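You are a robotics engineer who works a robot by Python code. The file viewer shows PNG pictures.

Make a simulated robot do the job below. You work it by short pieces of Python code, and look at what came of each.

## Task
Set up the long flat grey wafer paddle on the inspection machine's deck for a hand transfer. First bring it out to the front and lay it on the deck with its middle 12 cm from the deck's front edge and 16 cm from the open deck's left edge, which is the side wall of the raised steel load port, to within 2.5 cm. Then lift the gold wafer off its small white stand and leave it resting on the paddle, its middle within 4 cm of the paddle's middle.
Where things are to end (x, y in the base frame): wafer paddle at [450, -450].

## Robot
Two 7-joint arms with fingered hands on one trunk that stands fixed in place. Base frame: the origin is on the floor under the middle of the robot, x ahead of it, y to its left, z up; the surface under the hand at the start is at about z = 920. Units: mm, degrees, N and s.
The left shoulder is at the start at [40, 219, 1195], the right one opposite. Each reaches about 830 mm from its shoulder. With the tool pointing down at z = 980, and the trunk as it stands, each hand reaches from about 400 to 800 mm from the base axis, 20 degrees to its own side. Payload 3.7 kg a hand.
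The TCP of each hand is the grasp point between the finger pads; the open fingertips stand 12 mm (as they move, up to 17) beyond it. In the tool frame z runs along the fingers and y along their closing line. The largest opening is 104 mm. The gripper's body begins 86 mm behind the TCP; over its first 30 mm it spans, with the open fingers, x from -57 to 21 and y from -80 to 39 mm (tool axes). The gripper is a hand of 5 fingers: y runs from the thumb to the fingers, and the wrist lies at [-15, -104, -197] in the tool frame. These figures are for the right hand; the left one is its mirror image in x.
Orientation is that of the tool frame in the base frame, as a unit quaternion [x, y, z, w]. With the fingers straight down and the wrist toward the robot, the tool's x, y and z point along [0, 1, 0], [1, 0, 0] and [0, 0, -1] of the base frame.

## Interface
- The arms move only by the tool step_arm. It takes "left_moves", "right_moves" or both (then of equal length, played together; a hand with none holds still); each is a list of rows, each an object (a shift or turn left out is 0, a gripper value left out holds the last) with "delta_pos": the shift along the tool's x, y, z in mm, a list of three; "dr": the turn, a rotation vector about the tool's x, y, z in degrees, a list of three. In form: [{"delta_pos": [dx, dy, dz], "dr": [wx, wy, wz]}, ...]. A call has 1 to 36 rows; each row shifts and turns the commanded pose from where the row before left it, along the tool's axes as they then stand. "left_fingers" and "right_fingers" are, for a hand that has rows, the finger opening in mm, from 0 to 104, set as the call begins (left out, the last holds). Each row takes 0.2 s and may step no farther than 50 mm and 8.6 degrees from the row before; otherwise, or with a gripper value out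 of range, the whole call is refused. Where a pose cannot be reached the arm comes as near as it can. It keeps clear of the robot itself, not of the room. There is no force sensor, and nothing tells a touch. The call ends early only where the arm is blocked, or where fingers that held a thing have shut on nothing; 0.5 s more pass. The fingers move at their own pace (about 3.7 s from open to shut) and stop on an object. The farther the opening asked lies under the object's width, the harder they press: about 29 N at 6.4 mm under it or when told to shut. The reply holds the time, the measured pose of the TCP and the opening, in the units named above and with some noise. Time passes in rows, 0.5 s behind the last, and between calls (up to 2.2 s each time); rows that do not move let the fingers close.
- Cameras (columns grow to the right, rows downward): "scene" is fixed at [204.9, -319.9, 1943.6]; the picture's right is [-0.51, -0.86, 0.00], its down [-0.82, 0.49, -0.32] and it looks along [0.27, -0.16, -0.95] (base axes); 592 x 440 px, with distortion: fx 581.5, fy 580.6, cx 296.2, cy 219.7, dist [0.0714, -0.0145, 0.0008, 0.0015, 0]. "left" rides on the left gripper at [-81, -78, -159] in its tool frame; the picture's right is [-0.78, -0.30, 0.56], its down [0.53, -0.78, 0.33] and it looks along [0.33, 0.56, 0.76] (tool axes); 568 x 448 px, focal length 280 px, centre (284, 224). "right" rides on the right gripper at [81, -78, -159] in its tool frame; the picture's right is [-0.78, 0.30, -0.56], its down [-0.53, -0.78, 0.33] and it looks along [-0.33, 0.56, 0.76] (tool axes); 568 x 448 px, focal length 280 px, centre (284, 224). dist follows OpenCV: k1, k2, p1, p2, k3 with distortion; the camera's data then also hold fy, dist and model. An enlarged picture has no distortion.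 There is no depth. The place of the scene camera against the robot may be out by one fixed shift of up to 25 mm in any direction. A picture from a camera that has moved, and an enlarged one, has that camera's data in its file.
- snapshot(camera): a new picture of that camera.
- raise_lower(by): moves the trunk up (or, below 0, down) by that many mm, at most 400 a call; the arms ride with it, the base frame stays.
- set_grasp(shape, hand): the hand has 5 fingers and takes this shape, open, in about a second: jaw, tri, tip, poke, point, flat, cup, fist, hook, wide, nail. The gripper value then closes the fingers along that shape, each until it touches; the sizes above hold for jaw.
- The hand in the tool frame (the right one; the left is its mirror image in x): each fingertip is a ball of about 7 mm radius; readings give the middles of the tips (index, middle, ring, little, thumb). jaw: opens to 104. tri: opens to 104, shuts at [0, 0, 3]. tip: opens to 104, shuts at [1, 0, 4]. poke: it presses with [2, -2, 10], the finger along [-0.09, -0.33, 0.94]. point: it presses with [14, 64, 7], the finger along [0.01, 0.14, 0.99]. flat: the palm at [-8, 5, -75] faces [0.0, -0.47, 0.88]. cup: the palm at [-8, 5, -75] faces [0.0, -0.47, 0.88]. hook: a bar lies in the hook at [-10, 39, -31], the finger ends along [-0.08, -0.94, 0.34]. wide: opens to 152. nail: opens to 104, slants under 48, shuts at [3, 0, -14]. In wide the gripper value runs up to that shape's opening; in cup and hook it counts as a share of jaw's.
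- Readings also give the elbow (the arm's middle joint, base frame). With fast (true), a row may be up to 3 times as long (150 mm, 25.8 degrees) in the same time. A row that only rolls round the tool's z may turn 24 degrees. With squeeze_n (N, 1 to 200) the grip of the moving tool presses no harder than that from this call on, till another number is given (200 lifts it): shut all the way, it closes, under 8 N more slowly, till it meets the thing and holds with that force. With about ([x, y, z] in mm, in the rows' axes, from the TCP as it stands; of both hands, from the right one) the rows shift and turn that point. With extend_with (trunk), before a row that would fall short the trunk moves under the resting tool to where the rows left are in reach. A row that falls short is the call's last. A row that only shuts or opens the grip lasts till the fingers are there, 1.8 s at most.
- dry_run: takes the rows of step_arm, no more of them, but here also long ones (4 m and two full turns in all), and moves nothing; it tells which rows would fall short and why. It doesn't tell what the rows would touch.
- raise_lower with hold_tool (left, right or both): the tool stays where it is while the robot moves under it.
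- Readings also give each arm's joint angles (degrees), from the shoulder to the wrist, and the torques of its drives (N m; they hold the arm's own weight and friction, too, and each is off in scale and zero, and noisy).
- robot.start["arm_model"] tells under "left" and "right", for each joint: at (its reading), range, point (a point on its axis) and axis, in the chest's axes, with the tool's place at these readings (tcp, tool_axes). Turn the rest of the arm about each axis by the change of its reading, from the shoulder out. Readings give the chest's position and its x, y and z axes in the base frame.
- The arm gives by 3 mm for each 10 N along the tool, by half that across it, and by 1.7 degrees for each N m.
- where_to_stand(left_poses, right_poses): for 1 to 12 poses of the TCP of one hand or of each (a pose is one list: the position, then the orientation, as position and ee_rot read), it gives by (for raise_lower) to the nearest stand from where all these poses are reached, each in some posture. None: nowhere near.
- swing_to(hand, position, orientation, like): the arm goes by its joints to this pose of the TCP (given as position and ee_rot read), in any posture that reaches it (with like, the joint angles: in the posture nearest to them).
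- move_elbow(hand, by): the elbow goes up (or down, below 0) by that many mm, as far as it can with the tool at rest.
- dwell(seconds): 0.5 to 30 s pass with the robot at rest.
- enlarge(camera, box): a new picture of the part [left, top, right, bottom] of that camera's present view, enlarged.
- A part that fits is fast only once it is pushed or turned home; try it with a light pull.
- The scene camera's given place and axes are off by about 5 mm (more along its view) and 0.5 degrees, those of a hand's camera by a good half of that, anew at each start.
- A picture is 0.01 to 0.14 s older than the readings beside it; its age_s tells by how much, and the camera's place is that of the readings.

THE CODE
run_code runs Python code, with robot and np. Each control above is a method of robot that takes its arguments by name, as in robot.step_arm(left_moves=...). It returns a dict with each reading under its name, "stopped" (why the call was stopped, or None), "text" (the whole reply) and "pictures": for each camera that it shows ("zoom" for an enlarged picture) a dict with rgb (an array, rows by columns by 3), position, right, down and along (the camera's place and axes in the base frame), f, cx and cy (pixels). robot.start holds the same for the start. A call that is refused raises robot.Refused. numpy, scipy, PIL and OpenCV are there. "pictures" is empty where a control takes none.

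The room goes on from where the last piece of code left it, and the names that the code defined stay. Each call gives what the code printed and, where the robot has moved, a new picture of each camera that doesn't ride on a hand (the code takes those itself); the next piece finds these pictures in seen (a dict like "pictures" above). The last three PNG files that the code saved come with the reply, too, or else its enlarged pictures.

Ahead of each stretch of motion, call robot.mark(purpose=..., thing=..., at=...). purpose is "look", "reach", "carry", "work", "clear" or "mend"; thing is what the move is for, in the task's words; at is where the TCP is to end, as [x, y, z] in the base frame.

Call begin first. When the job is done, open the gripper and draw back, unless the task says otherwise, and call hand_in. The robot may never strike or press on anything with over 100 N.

Request:
begin()

```text
The code runs in /workdir/runs/start0.
t: 0.0
left_position: [597.9, 218.7, 1108.7]
left_ee_rot: [0.707, 0.708, 0.0, -0.001]
left_finger_gap: 104.0
left_shape: jaw
left_fingertips: [[-6.2, 58.3, 2.7], [11.2, 59.2, 4.4], [28.4, 60.1, -0.2], [42.7, 57.0, -18.6], [0.3, -58.9, 2.6]]
left_joint angles: [74.2, 33.5, -42.4, 88.5, 47.6, -97.6, 33.5]
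left_joint torques: [13.44, 1.85, 4.73, 3.1, -0.22, 0.71, -0.04]
left_elbow: [304.7, 382.2, 1138.4]
right_position: [372.7, -461.7, 1108.5]
right_ee_rot: [0.707, 0.708, 0.0, -0.002]
right_finger_gap: 104.1
right_shape: jaw
right_fingertips: [[5.3, 57.9, 2.7], [-11.4, 59.0, 4.7], [-28.1, 59.5, -0.3], [-43.7, 57.1, -19.2], [-0.2, -59.5, 1.8]]
right_joint angles: [51.3, 108.5, -38.4, 115.5, 97.5, -61.7, 15.1]
right_joint torques: [3.78, 7.77, 6.94, -1.74, -0.16, 0.69, 0.01]
right_elbow: [-20.3, -523.0, 1259.5]
trunk travel left (down, up): [-432.0, 39.0]
chest position: [2.6, -2.0, 1194.4]
chest axes: [[1.0, -0.0002, -0.0016], [0.0002, 1.0, 0.0011], [0.0016, -0.0011, 1.0]]
at 0 s; pictures: scene
```

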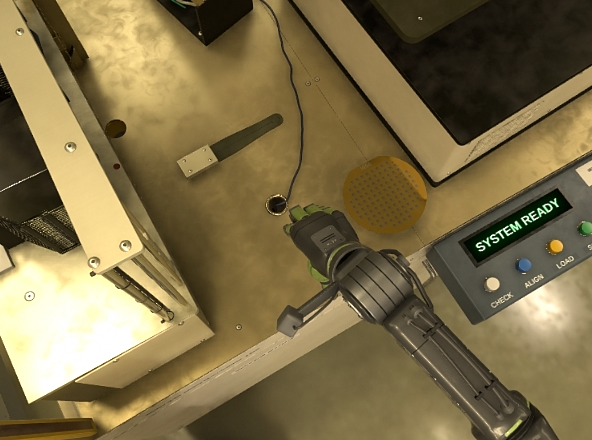

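```python
from PIL import Image
import json
print(robot.start.keys())
for k,v in robot.start.items():
    if k not in('pictures','text'): print(k,v)
P=robot.start['pictures']['scene']
print({k:v for k,v in P.items() if k!='rgb'})
r=robot.snapshot(camera='right'); R0=r['pictures']['right']
l=robot.snapshot(camera='left'); L0=l['pictures']['left']
Image.fromarray(R0['rgb']).resize((1136,896),Image.LANCZOS).save('r.png')
Image.fromarray(L0['rgb']).resize((1136,896),Image.LANCZOS).save('l.png')
Image.fromarray(P['rgb']).resize((1184,880),Image.LANCZOS).save('s.png')
print({k:v for k,v in R0.items() if k!='rgb'})
print({k:v for k,v in L0.items() if k!='rgb'})
```

```text
dict_keys(['stopped', 'text', 't', 'left_position', 'left_ee_rot', 'left_finger_gap', 'left_shape', 'left_fingertips', 'left_joint angles', 'left_joint torques', 'left_elbow', 'right_position', 'right_ee_rot', 'right_finger_gap', 'right_shape', 'right_fingertips', 'right_joint angles', 'right_joint torques', 'right_elbow', 'trunk travel left (down, up)', 'chest position', 'chest axes', 'pictures', 'arm_model'])
stopped None
t 0.0
left_position [597.9, 218.7, 1108.7]
left_ee_rot [0.707, 0.708, 0.0, -0.001]
left_finger_gap 104.0
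left_shape jaw
left_fingertips [[-6.2, 58.3, 2.7], [11.2, 59.2, 4.4], [28.4, 60.1, -0.2], [42.7, 57.0, -18.6], [0.3, -58.9, 2.6]]
left_joint angles [74.2, 33.5, -42.4, 88.5, 47.6, -97.6, 33.5]
left_joint torques [13.44, 1.85, 4.73, 3.1, -0.22, 0.71, -0.04]
left_elbow [304.7, 382.2, 1138.4]
right_position [372.7, -461.7, 1108.5]
right_ee_rot [0.707, 0.708, 0.0, -0.002]
right_finger_gap 104.1
right_shape jaw
right_fingertips [[5.3, 57.9, 2.7], [-11.4, 59.0, 4.7], [-28.1, 59.5, -0.3], [-43.7, 57.1, -19.2], [-0.2, -59.5, 1.8]]
right_joint angles [51.3, 108.5, -38.4, 115.5, 97.5, -61.7, 15.1]
right_joint torques [3.78, 7.77, 6.94, -1.74, -0.16, 0.69, 0.01]
right_elbow [-20.3, -523.0, 1259.5]
trunk travel left (down, up) [-432.0, 39.0]
chest position [2.6, -2.0, 1194.4]
chest axes [[1.0, -0.0002, -0.0016], [0.0002, 1.0, 0.0011], [0.0016, -0.0011, 1.0]]
arm_model {'left': {'at': [74.17, 33.55, -42.35, 88.54, 47.64, -97.61, 33.52], 'range': [[-66.0, 170.0], [-23.0, 147.0], [-147.0, 147.0], [2.0, 144.0], [-164.0, 164.0], [-115.0, 115.0], [-172.0, 172.0]], 'point': [[38.1, 152.0, 0.5], [38.1, 220.5, 0.4], [114.4, 273.0, -21.2], [303.7, 384.5, -59.3], [373.7, 344.6, -7.4], [489.0, 235.8, 113.0], [522.2, 235.7, 69.2]], 'axis': [[0.0, -1.0, 0.0011], [0.2713, 0.0011, 0.9625], [-0.8022, -0.5524, 0.2267], [0.2103, -0.6168, -0.7585], [-0.579, 0.5466, -0.605], [-0.4403, -0.8341, -0.3321], [-0.6035, 0.0011, 0.7974]], 'slides': [False, False, False, False, False, False, False], 'tcp': [593.9, 220.5, -84.0], 'tool_axes': [[0.0, 1.0, -0.0014], [1.0, 0.0, 0.0021], [0.0021, -0.0014, -1.0]]}, 'right': {'at': [51.31, 108.53, -38.43, 115.49, 97.51, -61.73, 15.14], 'range': [[-66.0, 170.0], [-23.0, 147.0], [-147.0, 147.0], [2.0, 144.0], [-164.0, 164.0], [-115.0, 115.0], [-172.0, 172.0]], 'point': [[38.1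, -149.3, 0.8], [38.1, -217.8, 0.9], [14.4, -308.0, 19.9], [-21.7, -522.4, 69.0], [72.3, -519.7, 87.4], [264.2, -473.9, 114.3], [297.4, -474.0, 70.4]], 'axis': [[0.0, -1.0, 0.0011], [-0.6239, -0.0009, -0.7815], [-0.2484, -0.9479, 0.1993], [-0.1926, 0.25, 0.9489], [0.9638, 0.2299, 0.1351], [0.2079, -0.9652, 0.1588], [0.6035, -0.0012, -0.7974]], 'slides': [False, False, False, False, False, False, False], 'tcp': [369.0, -459.2, -82.8], 'tool_axes': [[0.0003, 1.0, -0.0013], [1.0, -0.0003, 0.0021], [0.0021, -0.0013, -1.0]]}}
{'position': array([ 204.9, -319.9, 1943.6]), 'right': array([-0.5121, -0.8589,  0.    ]), 'down': array([-0.8151,  0.486 , -0.3152]), 'along': array([ 0.2707, -0.1614, -0.949 ]), 'f': 581.5, 'cx': 296.2, 'cy': 219.7, 'fy': 580.6, 'dist': array([ 0.0714, -0.0145,  0.0008,  0.0015,  0.    ]), 'model': 'radial', 'age_s': 0.038}
{'position': array([ 294.6, -379.2, 1270.8]), 'right': array([ 0.2966, -0.7762,  0.5563]), 'down': array([-0.7769, -0.5349, -0.3321]), 'along': array([ 0.5554, -0.3337, -0.7617]), 'f': 279.9, 'cx': 284.0, 'cy': 224.0, 'age_s': 0.02}
{'position': array([ 519.3,  137.7, 1267.7]), 'right': array([-0.2961, -0.7754, -0.5577]), 'down': array([-0.7773,  0.535 , -0.331 ]), 'along': array([ 0.5551,  0.3356, -0.7612]), 'f': 279.9, 'cx': 284.0, 'cy': 224.0, 'age_s': 0.027}
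at 0 s; pictures: r.png, l.png, s.png
```

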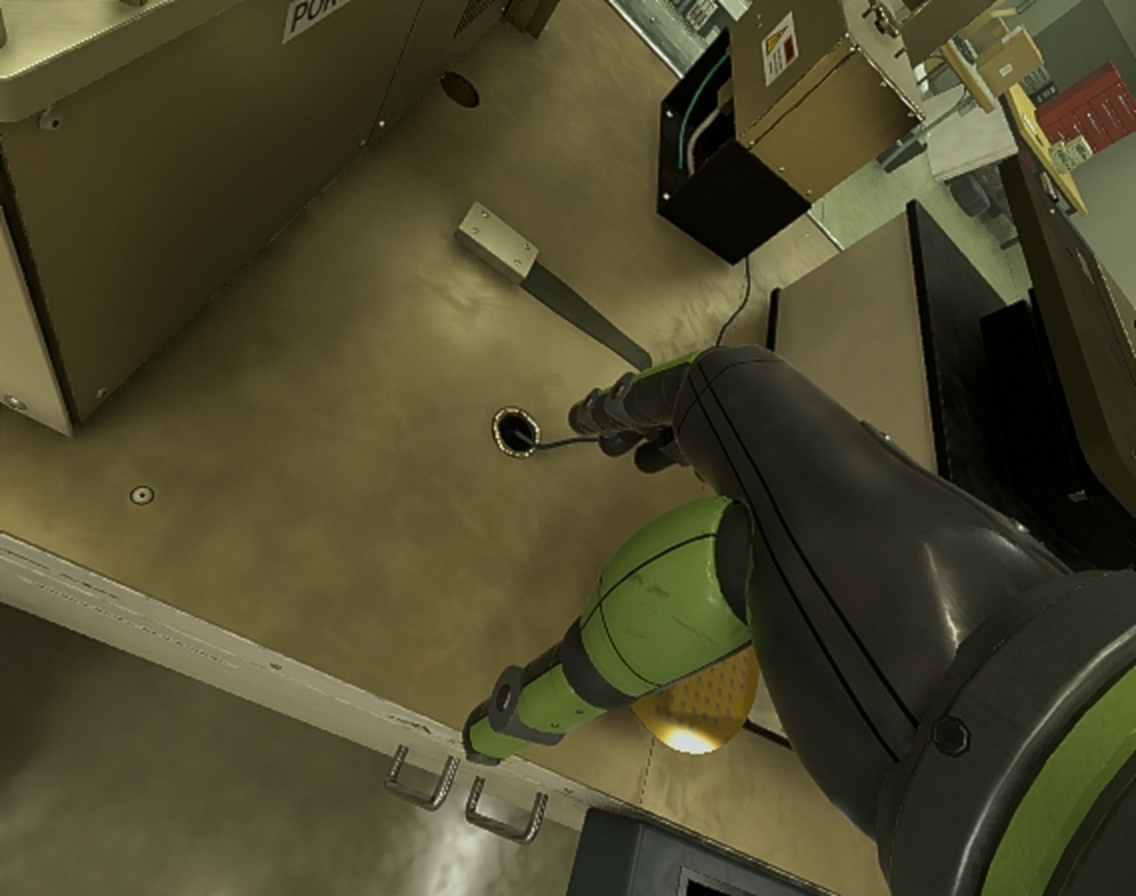

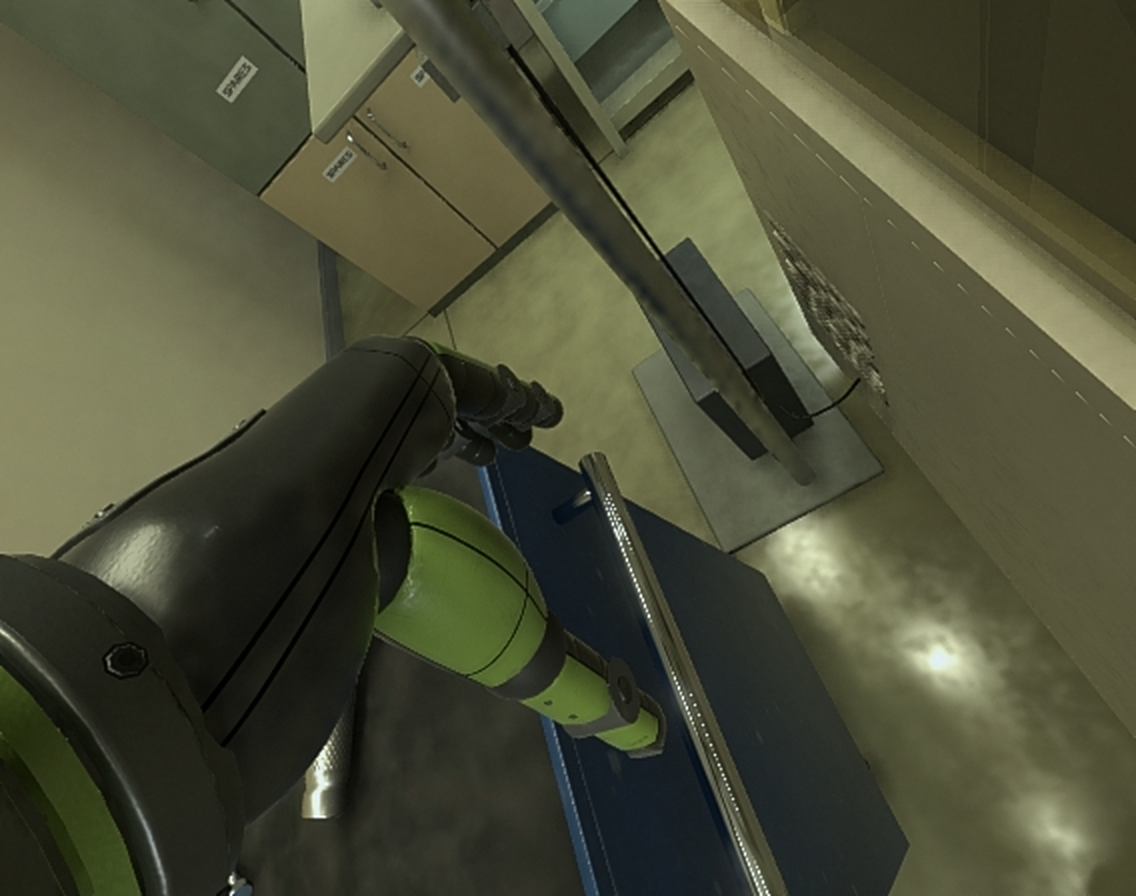

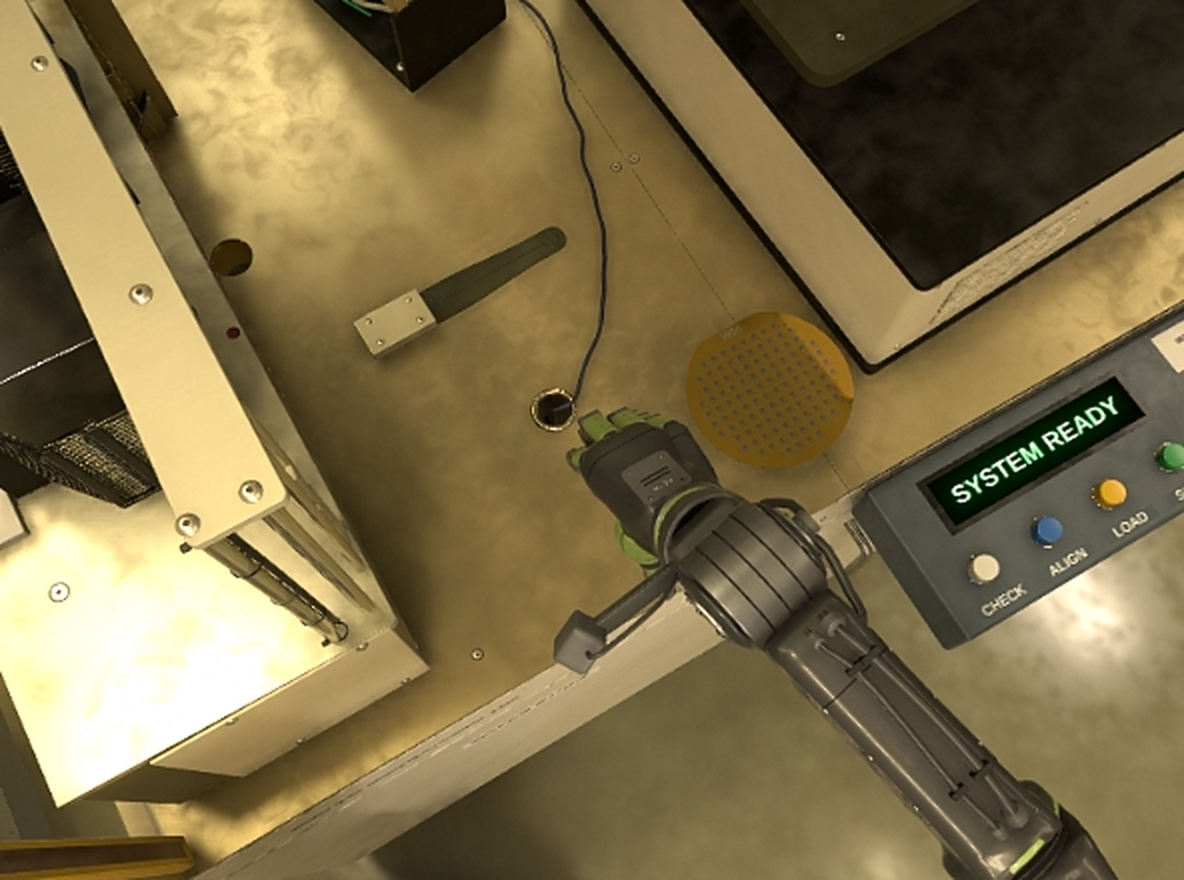

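```python
import cv2
from scipy.spatial.transform import Rotation as Rot
def ray(P,u,v):
    fy=P.get('fy',P['f'])
    if 'dist' in P and P.get('dist') is not None:
        K=np.array([[P['f'],0,P['cx']],[0,fy,P['cy']],[0,0,1]])
        x,y=cv2.undistortPoints(np.array([[[u,v]]],float),K,np.array(P['dist'],float))[0,0]
    else:
        x,y=(u-P['cx'])/P['f'],(v-P['cy'])/fy
    d=np.array(P['right'])*x+np.array(P['down'])*y+np.array(P['along'])
    return np.array(P['position'],float),d/np.linalg.norm(d)
def onz(P,u,v,z):
    o,d=ray(P,u,v); return o+d*(z-o[2])/d[2]
def proj(P,X):
    X=np.array(X,float)-np.array(P['position'])
    c=np.array([X@np.array(P['right']),X@np.array(P['down']),X@np.array(P['along'])])
    x,y=c[0]/c[2],c[1]/c[2]
    if P.get('dist') is not None:
        k1,k2,p1,p2,k3=P['dist']; r2=x*x+y*y; s=1+k1*r2+k2*r2*r2+k3*r2**3
        x,y=x*s+2*p1*x*y+p2*(r2+2*x*x),y*s+p1*(r2+2*y*y)+2*p2*x*y
    return np.array([P['f']*x+P['cx'],P.get('fy',P['f'])*y+P['cy']])
def tri(*rays):
    A=np.zeros((3,3));b=np.zeros(3)
    for o,d in rays:
        M=np.eye(3)-np.outer(d,d);A+=M;b+=M@o
    X=np.linalg.solve(A,b)
    return X,[round(float(np.linalg.norm(np.cross(X-o,d))),1) for o,d in rays]
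np.set_printoptions(precision=1,suppress=True)
def zoom(cam,box,name):
    z=robot.enlarge(camera=cam,box=box)['pictures']['zoom']
    Image.fromarray(z['rgb']).save(name); print(name,z['rgb'].shape,{k:v for k,v in z.items() if k!='rgb'})
    return z
S0=P
Za=zoom('scene',[165,95,295,195],'a.png')
Zb=zoom('scene',[325,140,455,240],'b.png')
Zc=zoom('right',[215,85,345,195],'c.png')
```

```text
a.png (444, 592, 3) {'position': array([ 204.9, -319.9, 1943.6]), 'right': array([-0.5, -0.9,  0. ]), 'down': array([-0.8,  0.5, -0.3]), 'along': array([ 0.3, -0.2, -0.9]), 'f': 2585.7, 'cx': 589.6, 'cy': 553.9, 'age_s': 0.038}
b.png (444, 592, 3) {'position': array([ 204.9, -319.9, 1943.6]), 'right': array([-0.5, -0.9,  0. ]), 'down': array([-0.8,  0.5, -0.3]), 'along': array([ 0.3, -0.2, -0.9]), 'f': 2579.5, 'cx': -117.7, 'cy': 353.7, 'age_s': 0.038}
c.png (448, 568, 3) {'position': array([ 294.6, -379.2, 1270.8]), 'right': array([ 0.3, -0.8,  0.6]), 'down': array([-0.8, -0.5, -0.3]), 'along': array([ 0.6, -0.3, -0.8]), 'f': 1139.9, 'cx': 300.3, 'cy': 566.1, 'age_s': 0.02}
at 0 s; pictures: a.png, b.png, c.png
```

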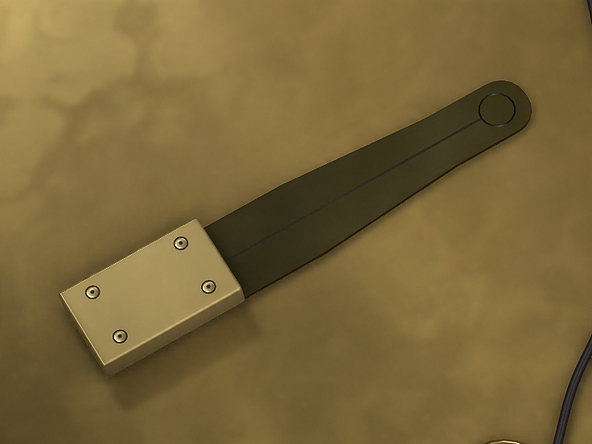

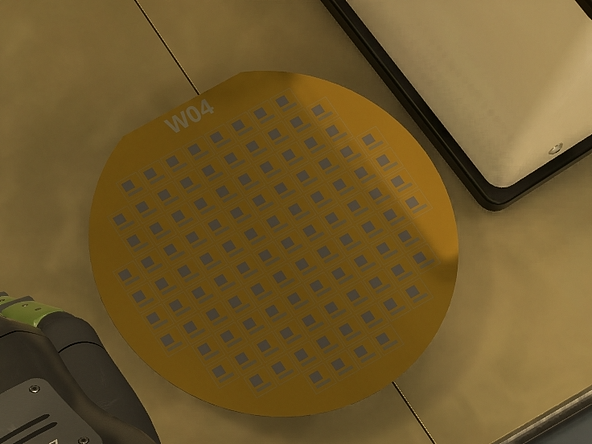

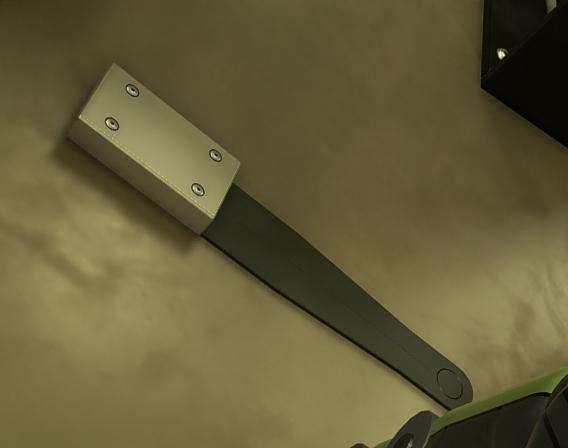

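```python
for n,a,c in [('s1',(92,292),(132,90)),('s2',(120,337),(111,124)),('s3',(181,243),(215,155)),('s4',(208,287),(198,189)),('ring',(497,109),(449,383)),
  ('c far-left',(60,294),(114,63)),('c near-left',(104,365),(78,118)),('c far-right',(197,218),(241,162)),('c near right',(241,290),(213,219)),('bot near-left',(108,376),(69,136)),('bot near right',(245,301),(201,235))]:
    print(n,*tri(ray(Za,*a),ray(Zc,*c)))
for n,a,c in [('grommet',(552/2,409/2),(516/2,432/2)),('screw',(477/2,654/2),(142/2,494/2)),('hole',(231/2,257/2),(460/2,90/2)),('corner port',(430/2,667/2),(73/2,436/2)),('blackbox',(413/2,91/2),(734/2,264/2))]:
    print(n,*tri(ray(S0,*a),ray(R0,*c)), onz(S0,*a,920), onz(R0,*c,920))
Zd=zoom('right',[300,300,410,390],'a.png')
Ze=zoom('right',[225,185,315,255],'b.png')
Zf=zoom('scene',[245,165,335,235],'c.png')
```

```text
s1 [ 709.4 -373.8  920.5] [3.3, 3.3]
s2 [ 684.9 -374.5  919.7] [3.4, 3.4]
s3 [ 708.7 -417.7  922.6] [3.6, 3.6]
s4 [ 684.3 -418.4  922.7] [4.0, 4.0]
ring [ 695.2 -569.2  918. ] [4.1, 4.1]
c far-left [ 715.8 -361.5  920.2] [3.3, 3.3]
c near-left [ 678.4 -362.6  916.6] [3.3, 3.3]
c far-right [ 715.  -429.1  923.8] [3.5, 3.5]
c near right [ 675.7 -430.1  922.5] [4.2, 4.2]
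bot near-left [ 678.1 -362.8  905.5] [3.9, 3.9]
bot near right [ 675.5 -430.6  910.9] [4.4, 4.4]
grommet [ 542.2 -483.6  912.3] [6.0, 6.0] [ 542.  -476.9  920. ] [ 534.6 -486.7  920. ]
screw [ 389.7 -305.   845.8] [1.9, 1.9] [ 379.  -306.5  920. ] [ 371.5 -317.6  920. ]
hole [ 846.6 -289.6  906. ] [1.9, 1.9] [ 837.4 -288.1  920. ] [ 826.2 -294.7  920. ]
corner port [ 396.5 -263.   871. ] [2.6, 2.6] [ 390.1 -266.2  920. ] [ 381.8 -276.7  920. ]
blackbox [ 831.4 -556.2  998.9] [50.9, 50.9] [ 913.8 -528.8  920. ] [ 941.2 -658.4  920. ]
a.png (448, 568, 3) {'position': array([ 294.6, -379.2, 1270.8]), 'right': array([ 0.3, -0.8,  0.6]), 'down': array([-0.8, -0.5, -0.3]), 'along': array([ 0.6, -0.3, -0.8]), 'f': 1393.2, 'cx': -69.4, 'cy': -378.3, 'age_s': 0.02}
b.png (448, 568, 3) {'position': array([ 294.6, -379.2, 1270.8]), 'right': array([ 0.3, -0.8,  0.6]), 'down': array([-0.8, -0.5, -0.3]), 'along': array([ 0.6, -0.3, -0.8]), 'f': 1766.4, 'cx': 372.4, 'cy': 249.2, 'age_s': 0.02}
c.png (444, 592, 3) {'position': array([ 204.9, -319.9, 1943.6]), 'right': array([-0.5, -0.9,  0. ]), 'down': array([-0.8,  0.5, -0.3]), 'along': array([ 0.3, -0.2, -0.9]), 'f': 3683.0, 'cx': 335.3, 'cy': 346.9, 'age_s': 0.038}
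at 0 s; pictures: a.png, b.png, c.png
```

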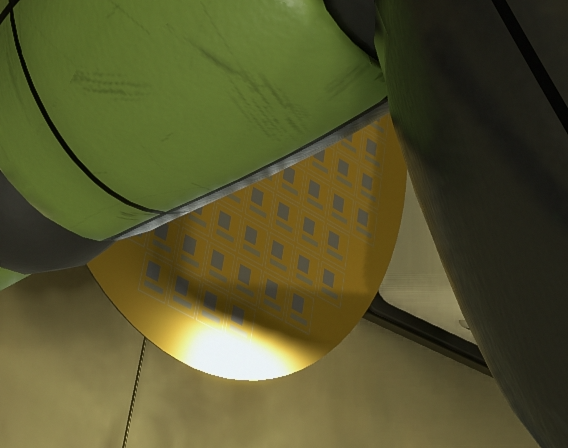

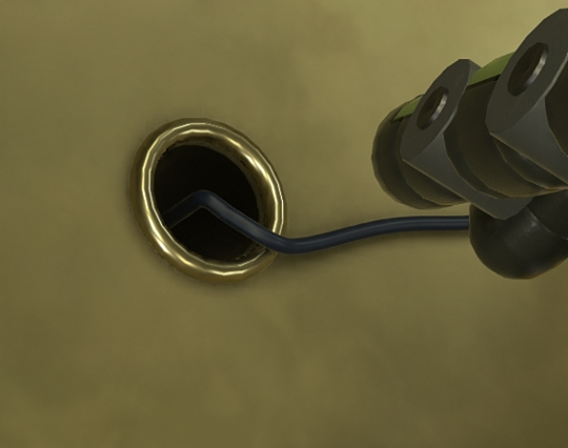

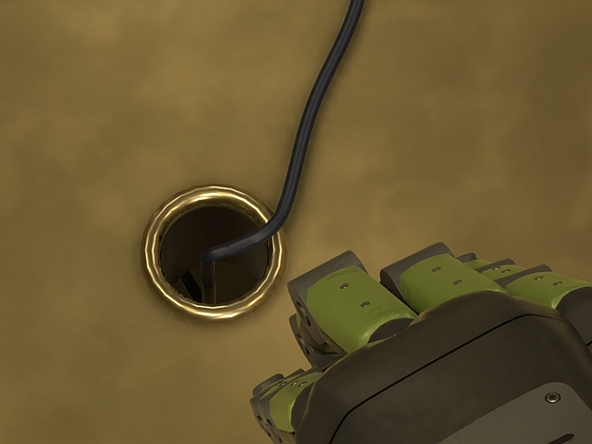

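```python
def topview(P,z,xr=(280,900),yr=(-850,-200),s=1.5,grid=50):
    xs=np.arange(xr[1],xr[0],-1/s); ys=np.arange(yr[1],yr[0],-1/s)
    YY,XX=np.meshgrid(ys,xs)
    X=np.stack([XX,YY,np.full_like(XX,z)],-1).reshape(-1,3)
    uv=proj(P,X)
    im=cv2.remap(P['rgb'],uv[0].reshape(XX.shape).astype(np.float32),uv[1].reshape(XX.shape).astype(np.float32),cv2.INTER_CUBIC)
    im=im.copy()
    for x in range(int(np.ceil(xr[0]/grid))*grid,xr[1],grid):
        r=int((xr[1]-x)*s); cv2.line(im,(0,r),(im.shape[1],r),(0,255,255),1); cv2.putText(im,str(x),(2,r-2),0,0.4,(255,255,255),1)
    for y in range(int(np.ceil(yr[0]/grid))*grid,yr[1],grid):
        c=int((yr[1]-y)*s); cv2.line(im,(c,0),(c,im.shape[0]),(0,255,255),1); cv2.putText(im,str(y),(c+2,12),0,0.4,(255,255,255),1)
    return im
Image.fromarray(topview(S0,920)).save('a.png')
Image.fromarray(topview(R0,920)).save('b.png')
zs=[]
for cam,box in [('scene',[190,295,280,365]),('right',[10,190,100,280]),('scene',[80,100,170,170]),('right',[165,15,255,85])]:
    zs.append(robot.enlarge(camera=cam,box=box)['pictures']['zoom'])
def mosaic(zs,name,n=2):
    ims=[cv2.copyMakeBorder(z['rgb'],0,450-z['rgb'].shape[0],0,600-z['rgb'].shape[1],cv2.BORDER_CONSTANT) for z in zs]
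    while len(ims)%n: ims.append(np.zeros_like(ims[0]))
    Image.fromarray(np.vstack([np.hstack(ims[i:i+n]) for i in range(0,len(ims),n)])).save(name)
mosaic(zs,'c.png')
```

```text
at 0 s; pictures: a.png, b.png, c.png
```

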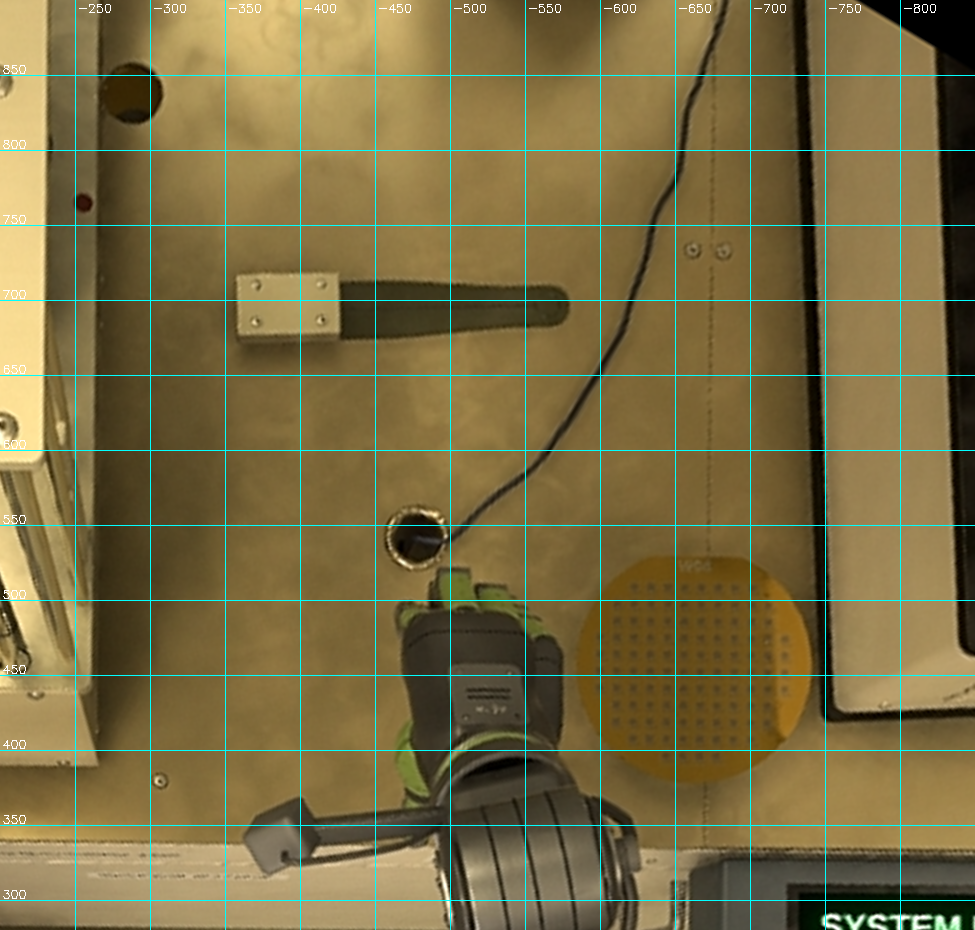

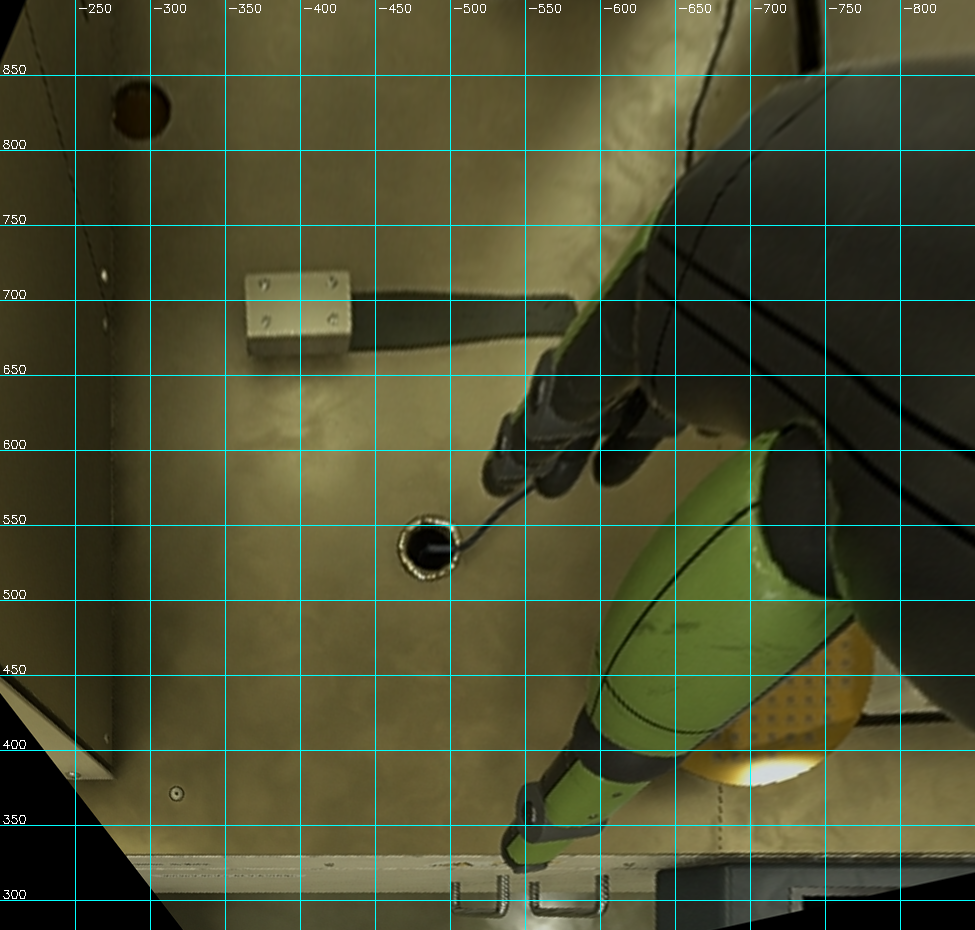

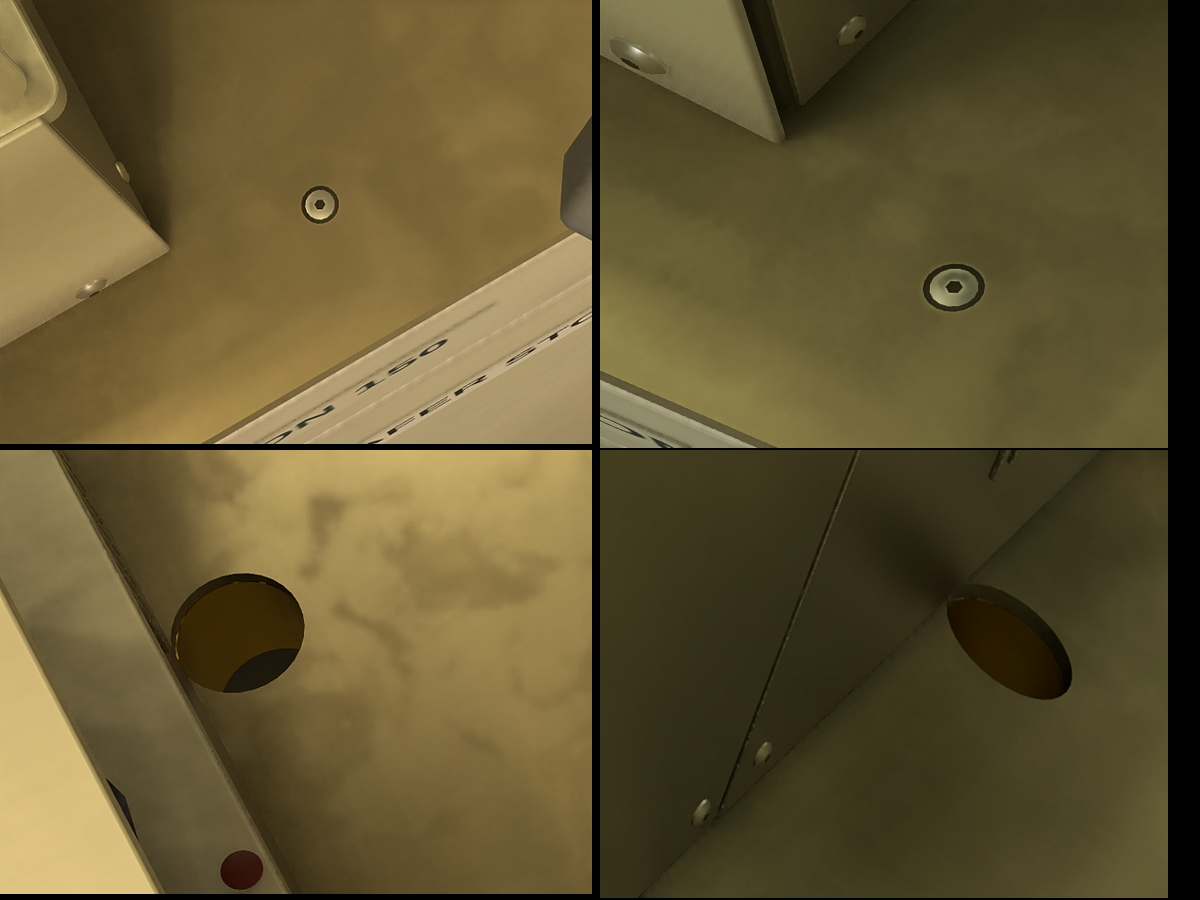

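```python
from scipy.optimize import least_squares
def ortho(P):
    M=np.array([P['right'],P['down'],P['along']],float).T
    U,_,Vt=np.linalg.svd(M); return U@Vt
def corr(P,dt,dr):
    Q=dict(P); M=ortho(P); Q['position']=np.array(P['position'])+M@dt
    M=M@Rot.from_rotvec(np.radians(dr)).as_matrix()
    Q['right'],Q['down'],Q['along']=M.T
    return Q
obs=[('s1',Za,(92,292),Zc,(132,90),'top'),('s2',Za,(120,337),Zc,(111,124),'top'),('s3',Za,(181,243),Zc,(215,155),'top'),('s4',Za,(208,287),Zc,(198,189),'top'),('ring',Za,(497,109),Zc,(449,383),None),
('screw',zs[0],(320,204.5),zs[1],(354,287),'deck'),('hole',zs[2],(238,183),zs[3],(409.5,192),'deck'),('corner',zs[0],(169,250),zs[1],(181,142),'deck'),
('grommet',Zf,(213,251),Ze,(211,198),None),('boxscrew',Zb,(556,149),Zd,(466,323),None)]
def res(p,out=False):
    r=list(p[0:3]/15)+list(p[3:6]/0.5)+list(p[6:9]/3)+list(p[9:12]/0.3)+[(p[12]-920)/3]
    for i,(n,A,a,B,b,k) in enumerate(obs):
        X=p[14+3*i:17+3*i]
        w=3 if n=='boxscrew' else 1.2
        r+=list((proj(corr(A,p[0:3],p[3:6]),X)-a)/w)+list((proj(corr(B,p[6:9],p[9:12]),X)-b)/w)
        if k=='deck': r.append((X[2]-p[12])/0.5)
        if k=='top': r.append((X[2]-p[13])/0.2)
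        if out: print(n,X,np.array(r[-5:]))
    return np.array(r)
p0=np.r_[np.zeros(12),920,935,np.concatenate([onz(o[3],*o[4],925) for o in obs])]
sol=least_squares(res,p0);p=sol.x;res(p,True);print(np.round(p[:14],2).tolist(),sol.cost)
cS=lambda P:corr(P,p[0:3],p[3:6]); cR=lambda P:corr(P,p[6:9],p[9:12])
for n,a,c in [('c far-left',(60,294),(114,63)),('c near-left',(104,365),(78,118)),('c far-right',(197,218),(241,162)),('c near right',(241,290),(213,219)),('bot near-left',(108,376),(69,136)),('bot near right',(245,301),(201,235))]:
    print(n,*tri(ray(cS(Za),*a),ray(cR(Zc),*c)))
print('tip',onz(cS(Za),528,93,923))
ims=[]
for z in (950,960):
    ims.append(np.hstack([topview(cS(Zb),z,(350,550),(-760,-560),2.5,20),topview(cR(Zd),z,(350,550),(-760,-560),2.5,20)]))
Image.fromarray(np.vstack(ims)).save('a.png')
Image.fromarray(topview(cS(Za),923,(640,740),(-600,-340),4,20)).save('b.png')
```

```text
s1 [ 695.  -377.8  933.8] [ 0.1 -0.  -0.  -0.1 -0. ]
s2 [ 670.5 -378.6  933.8] [ 0.   0.   0.  -0.1 -0. ]
s3 [ 696.2 -420.9  933.8] [-0.1  0.1  0.2  0.1 -0. ]
s4 [ 672.3 -421.6  933.8] [ 0.2 -0.3 -0.4 -0.1  0. ]
ring [ 690.  -572.2  921.1] [ 0.  -0.2  0.   0.1  0.2]
screw [ 371.6 -317.7  919.9] [-0.1  0.6  0.4 -0.1  0.1]
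hole [ 827.7 -295.6  919.8] [-0.3  0.2  0.3  0.1  0. ]
corner [ 381.9 -276.5  919.8] [ 0.1 -0.7 -0.4  0.2 -0.1]
grommet [ 535.1 -487.4  920.4] [-0.1  0.2 -0.  -0.1 -0.2]
boxscrew [ 419.7 -787.2  947.1] [-0.2  0.1  0.1  0.  -0.1]
[10.29, -1.26, 2.64, -0.06, 0.03, -0.53, -0.12, -0.41, -0.25, -0.08, 0.05, 0.16, 919.82, 933.82] 1.9953347207480088
c far-left [ 701.1 -365.8  933.8] [0.2, 0.2]
c near-left [ 663.6 -367.   931.6] [0.0, 0.0]
c far-right [ 703.1 -432.1  934.2] [0.2, 0.2]
c near right [ 664.1 -433.1  933.5] [0.2, 0.2]
bot near-left [ 663.1 -367.3  921.2] [0.6, 0.6]
bot near right [ 663.8 -433.5  922.4] [0.4, 0.4]
tip [ 689.  -587.5  923. ]
at 0 s; pictures: a.png, b.png
```

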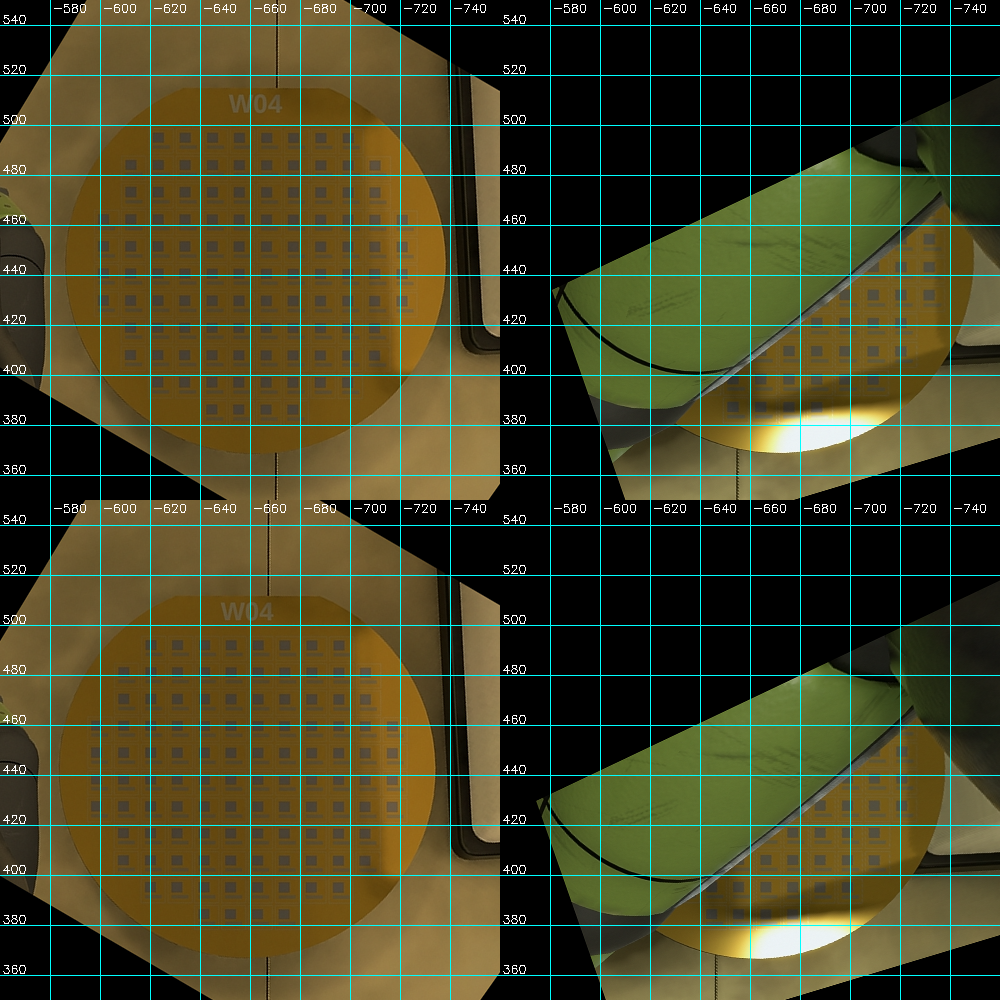

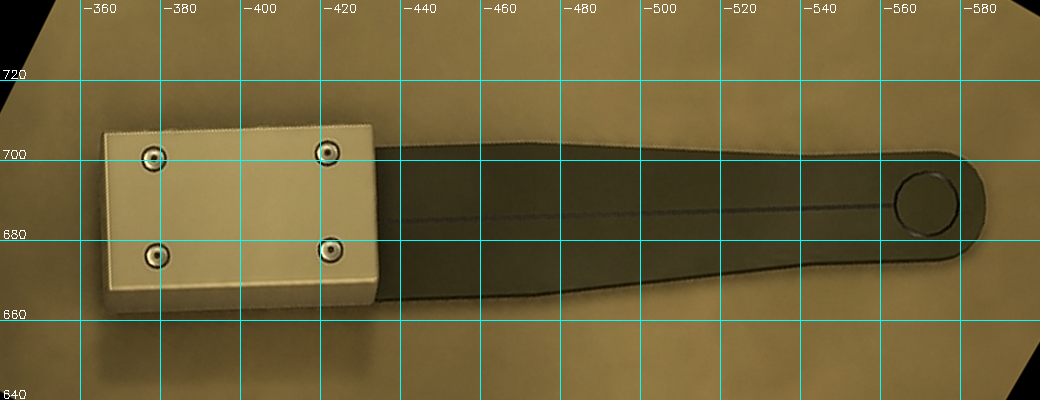

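```python
z2=[robot.enlarge(camera=c,box=b)['pictures']['zoom'] for c,b in [('scene',[80,220,230,340]),('right',[0,0,150,115]),('scene',[0,0,200,150]),('right',[130,0,400,200])]]
mosaic(z2,'a.png')
```

```text
at 0 s; pictures: a.png
```

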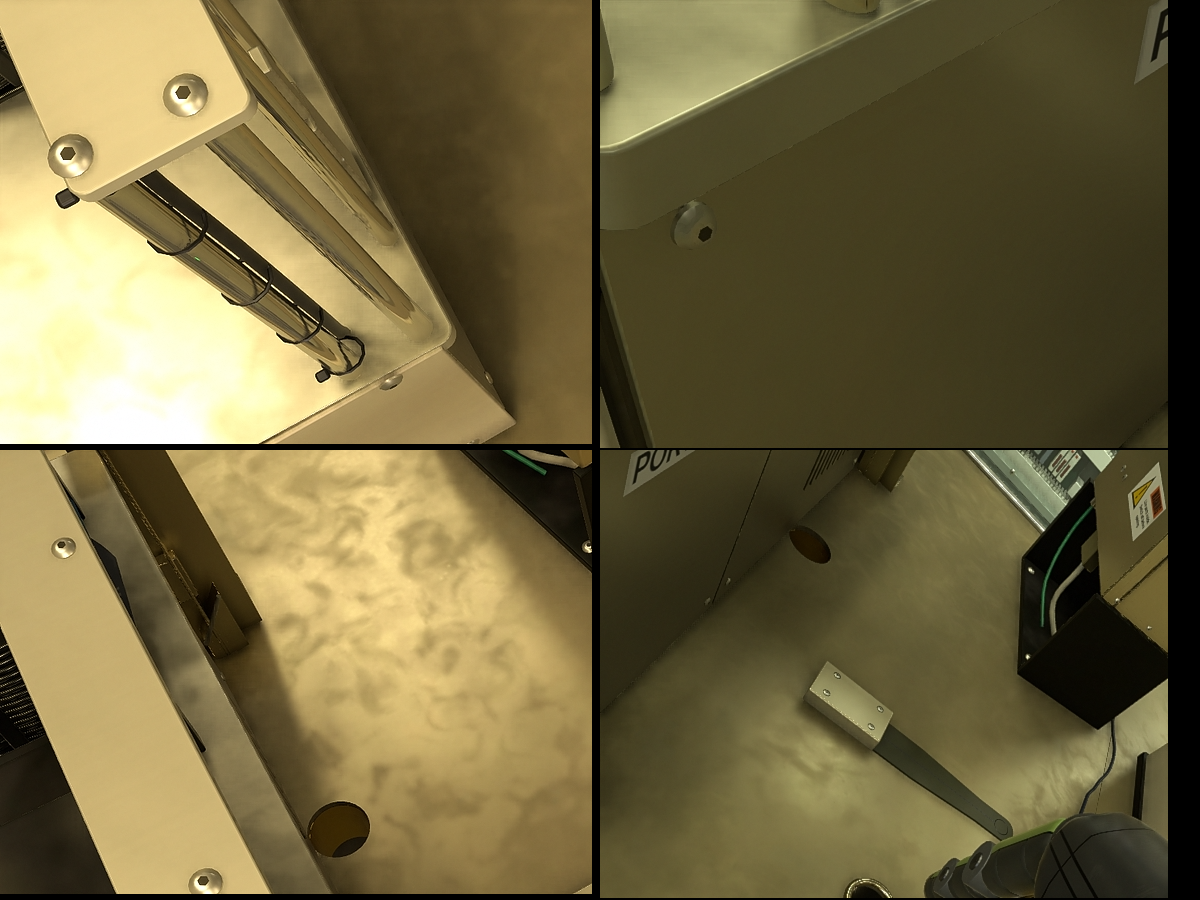

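```python
def yz_line(A,a,B,b):
    (o1,d1),(o2,d2)=ray(A,*a),ray(B,*b)
    t=np.linalg.solve(np.array([d1[1:],-d2[1:]]).T,(o2-o1)[1:]); return o1+d1*t[0],o2+d2*t[1]
print('plate edge',yz_line(cS(z2[0]),(400,228),cR(z2[1]),(150,80)))
print('plate edge',yz_line(cS(z2[0]),(300,40),cR(z2[1]),(300,12)))
for z in (1350,1400,1450): print('rail',onz(cS(z2[0]),250,90,z))
for uv in [(556,655),(578,612),(607,630),(585,673),(555,640)]: print('cam body',onz(cS(S0),uv[0]/2,uv[1]/2,1285))
for uv in [(932,292),(700,0),(1184,140)]:
    print('box top',[onz(cS(S0),uv[0]/2,uv[1]/2,z) for z in (1050,1080,1100)])
print('box foot',onz(cS(S0),870/2,373/2,920),onz(cS(S0),577/2,0,920))
print('front edge',onz(cS(zs[0]),400,329,920),onz(cR(zs[1]),80,404,920))
```

```text
plate edge (array([ 429.3, -284.3, 1140.6]), array([ 406.5, -284.3, 1140.6]))
plate edge (array([ 515.5, -284.3, 1140.1]), array([ 432.6, -284.3, 1140.1]))
rail [ 427.  -277.4 1350. ]
rail [ 407.9 -281.8 1400. ]
rail [ 388.8 -286.2 1450. ]
cam body [ 288.4 -359.7 1285. ]
cam body [ 303.  -382.4 1285. ]
cam body [ 286.  -391.4 1285. ]
cam body [ 271.7 -368.7 1285. ]
cam body [ 295.9 -363.3 1285. ]
box top [array([ 423.8, -792.6, 1050. ]), array([ 416.3, -777. , 1080. ]), array([ 411.3, -766.6, 1100. ])]
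box top [array([ 770.6, -779.7, 1050. ]), array([ 751.5, -764.6, 1080. ]), array([ 738.7, -754.5, 1100. ])]
box top [array([  433.1, -1060.3,  1050. ]), array([  425.3, -1035.7,  1080. ]), array([  420.1, -1019.3,  1100. ])]
box foot [ 417.  -761.9  920. ] [ 918.7 -734.3  920. ]
front edge [ 331.4 -320.5  920. ] [ 331.7 -295.8  920. ]
at 0 s; pictures: none, as the robot has not moved
```

```python
from scipy.spatial.transform import Slerp
from math import comb
RD=Rot.from_matrix(np.array([[0,1,0],[1,0,0],[0,0,-1]],float).T)
def ori(yaw=0,lean=0,pitch=0):
    # lean>0: wrist goes to -y ; pitch>0: wrist goes to +x
    return Rot.from_euler('z',yaw,degrees=True)*Rot.from_euler('x',lean,degrees=True)*Rot.from_euler('y',pitch,degrees=True)*RD
last=r
def pose(r=None):
    r=r or last
    return np.array(r['right_position'],float),Rot.from_quat(r['right_ee_rot'])
def plan(ctrl,R1,n,start=None,rot_span=(0,1)):
    p0_,R0_=start or pose()
    C=np.array([p0_]+[np.array(c,float) for c in ctrl]);m=len(C)-1
    T=np.linspace(0,1,400);B=sum(comb(m,i)*((1-T)**(m-i)*T**i)[:,None]*C[i] for i in range(m+1))
    L=np.r_[0,np.cumsum(np.linalg.norm(np.diff(B,axis=0),axis=1))];L=L/max(L[-1],1e-9)
    sl=Slerp([0,1],Rot.concatenate([R0_,R1]));out=[(p0_,R0_)]
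    for k in range(1,n+1):
        s=0.5-0.5*np.cos(np.pi*k/n)
        out.append((np.array([np.interp(s,L,B[:,j]) for j in range(3)]),sl(float(np.clip((s-rot_span[0])/(rot_span[1]-rot_span[0]),0,1)))))
    return out
def rows(ps):
    return [{'delta_pos':a[1].inv().apply(b[0]-a[0]).tolist(),'dr':np.degrees((a[1].inv()*b[1]).as_rotvec()).tolist()} for a,b in zip(ps[:-1],ps[1:])]
def show(r):
    for k in ('stopped','t','right_position','right_ee_rot','right_finger_gap','right_fingertips','right_joint angles','right_joint torques','right_elbow','chest position'): print(k,r.get(k))
def go(ps,**kw):
    global last
    last=robot.step_arm(right_moves=rows(ps),**kw);show(last);return last
Rg=ori(1.8,7)
print(Rg.apply([81,-78,-159]),Rg.apply([-15,-104,-197]))
ps=plan([[640,-408,1090],[683,-403,990]],Rg,13)
d=robot.dry_run(right_moves=rows(ps+[(np.array([683,-403,938.]),Rg),(np.array([560,-400,990.]),ori(10,7)),(np.array([422,-378,938.]),ori(20,7))]));print(d['text'])
```

```text
[-79.9  58.5 167.7] [-102.7  -42.1  193.7]
Traceback (most recent call last):
  File "code8", line 31, in <module>
    ps=plan([[640,-408,1090],[683,-403,990]],Rg,13)
  File "code8", line 13, in plan
    p0_,R0_=start or pose()
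                     ~~~~^^
  File "code8", line 11, in pose
    return np.array(r['right_position'],float),Rot.from_quat(r['right_ee_rot'])
                    ~^^^^^^^^^^^^^^^^^^
KeyError: 'right_position'
at 0 s; pictures: none, as the robot has not moved
```

```python
last=robot.start
ps=plan([[640,-408,1090],[683,-403,990]],Rg,13)
d=robot.dry_run(right_moves=rows(ps+[(np.array([683,-403,938.]),Rg),(np.array([560,-400,990.]),ori(10,7)),(np.array([422,-378,938.]),ori(20,7)),(np.array([440,-500,1030.]),ori(5,0)),(np.array([440,-655,1030.]),ori(0,0)),(np.array([440,-655,950.]),ori(0,0)),(np.array([445,-460,920.]),ori(20,4))]));print(d['text'])
```

```text
every row is in reach
right fingertips at the last pose, as now bent (base frame): [[497.0, -434.0, 920.0], [503.0, -449.0, 918.0], [509.0, -466.0, 921.0], [513.0, -482.0, 939.0], [389.0, -479.0, 920.0]]
at 0 s; pictures: scene
```

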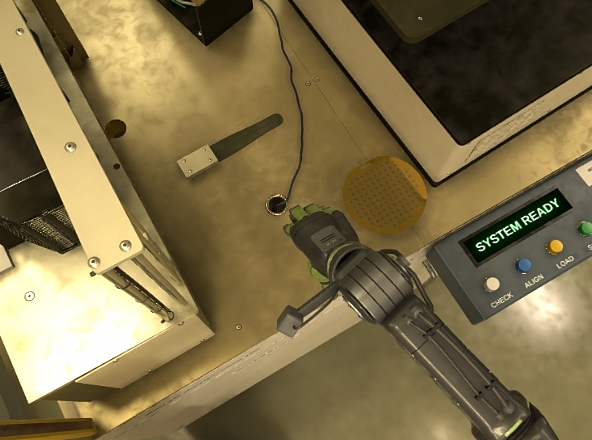

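```python
robot.mark(purpose='reach',thing='wafer paddle',at=[683,-403,938])
go(ps,right_fingers=62)
st1=last
R1=robot.snapshot(camera='right')['pictures']['right']
Image.fromarray(R1['rgb']).resize((1136,896),Image.LANCZOS).save('a.png')
def zoom_at(cam,P,X,w=100):
    u,v=proj(P,X);H,W=P['rgb'].shape[:2];h=w*H/W
    l=float(np.clip(u-w/2,0,W-w));t=float(np.clip(v-h/2,0,H-h))
    return robot.enlarge(camera=cam,box=[int(l),int(t),int(l+w),int(t+h)])['pictures']['zoom']
z3=[zoom_at('right',R1,[683,-400,930],130),zoom_at('scene',S0,[445,-650,963],130),zoom_at('right',R1,[535,-487,920],110),zoom_at('right',R1,[827,-295,920],110)]
mosaic(z3,'b.png')
for i in range(4): print(proj(cR(z3[0]),p[14+3*i:17+3*i]))
print(proj(cR(z3[2]),p[14+24:17+24]),proj(cR(z3[3]),p[14+18:17+18]))
```

```text
stopped None
t 3.7
right_position [682.9, -404.1, 991.8]
right_ee_rot [0.694, 0.717, 0.041, -0.043]
right_finger_gap 62.0
right_fingertips [[6.6, 38.3, 4.1], [-11.1, 38.4, 3.5], [-27.4, 39.0, 0.3], [-42.4, 39.6, -11.9], [-0.5, -38.0, 2.8]]
right_joint angles [71.2, 36.4, -36.0, 43.3, 58.4, -69.0, -6.5]
right_joint torques [17.34, 3.12, 3.88, 4.17, 0.2, 0.62, 0.01]
right_elbow [294.0, -398.4, 1127.1]
chest position [3.6, -1.4, 1195.6]
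[221.9 116.7]
[169.4 230. ]
[406.7 211.6]
[367.7 322.4]
[295.3 994.5] [290.7 228.5]
at 4 s; pictures: scene, a.png, b.png
```

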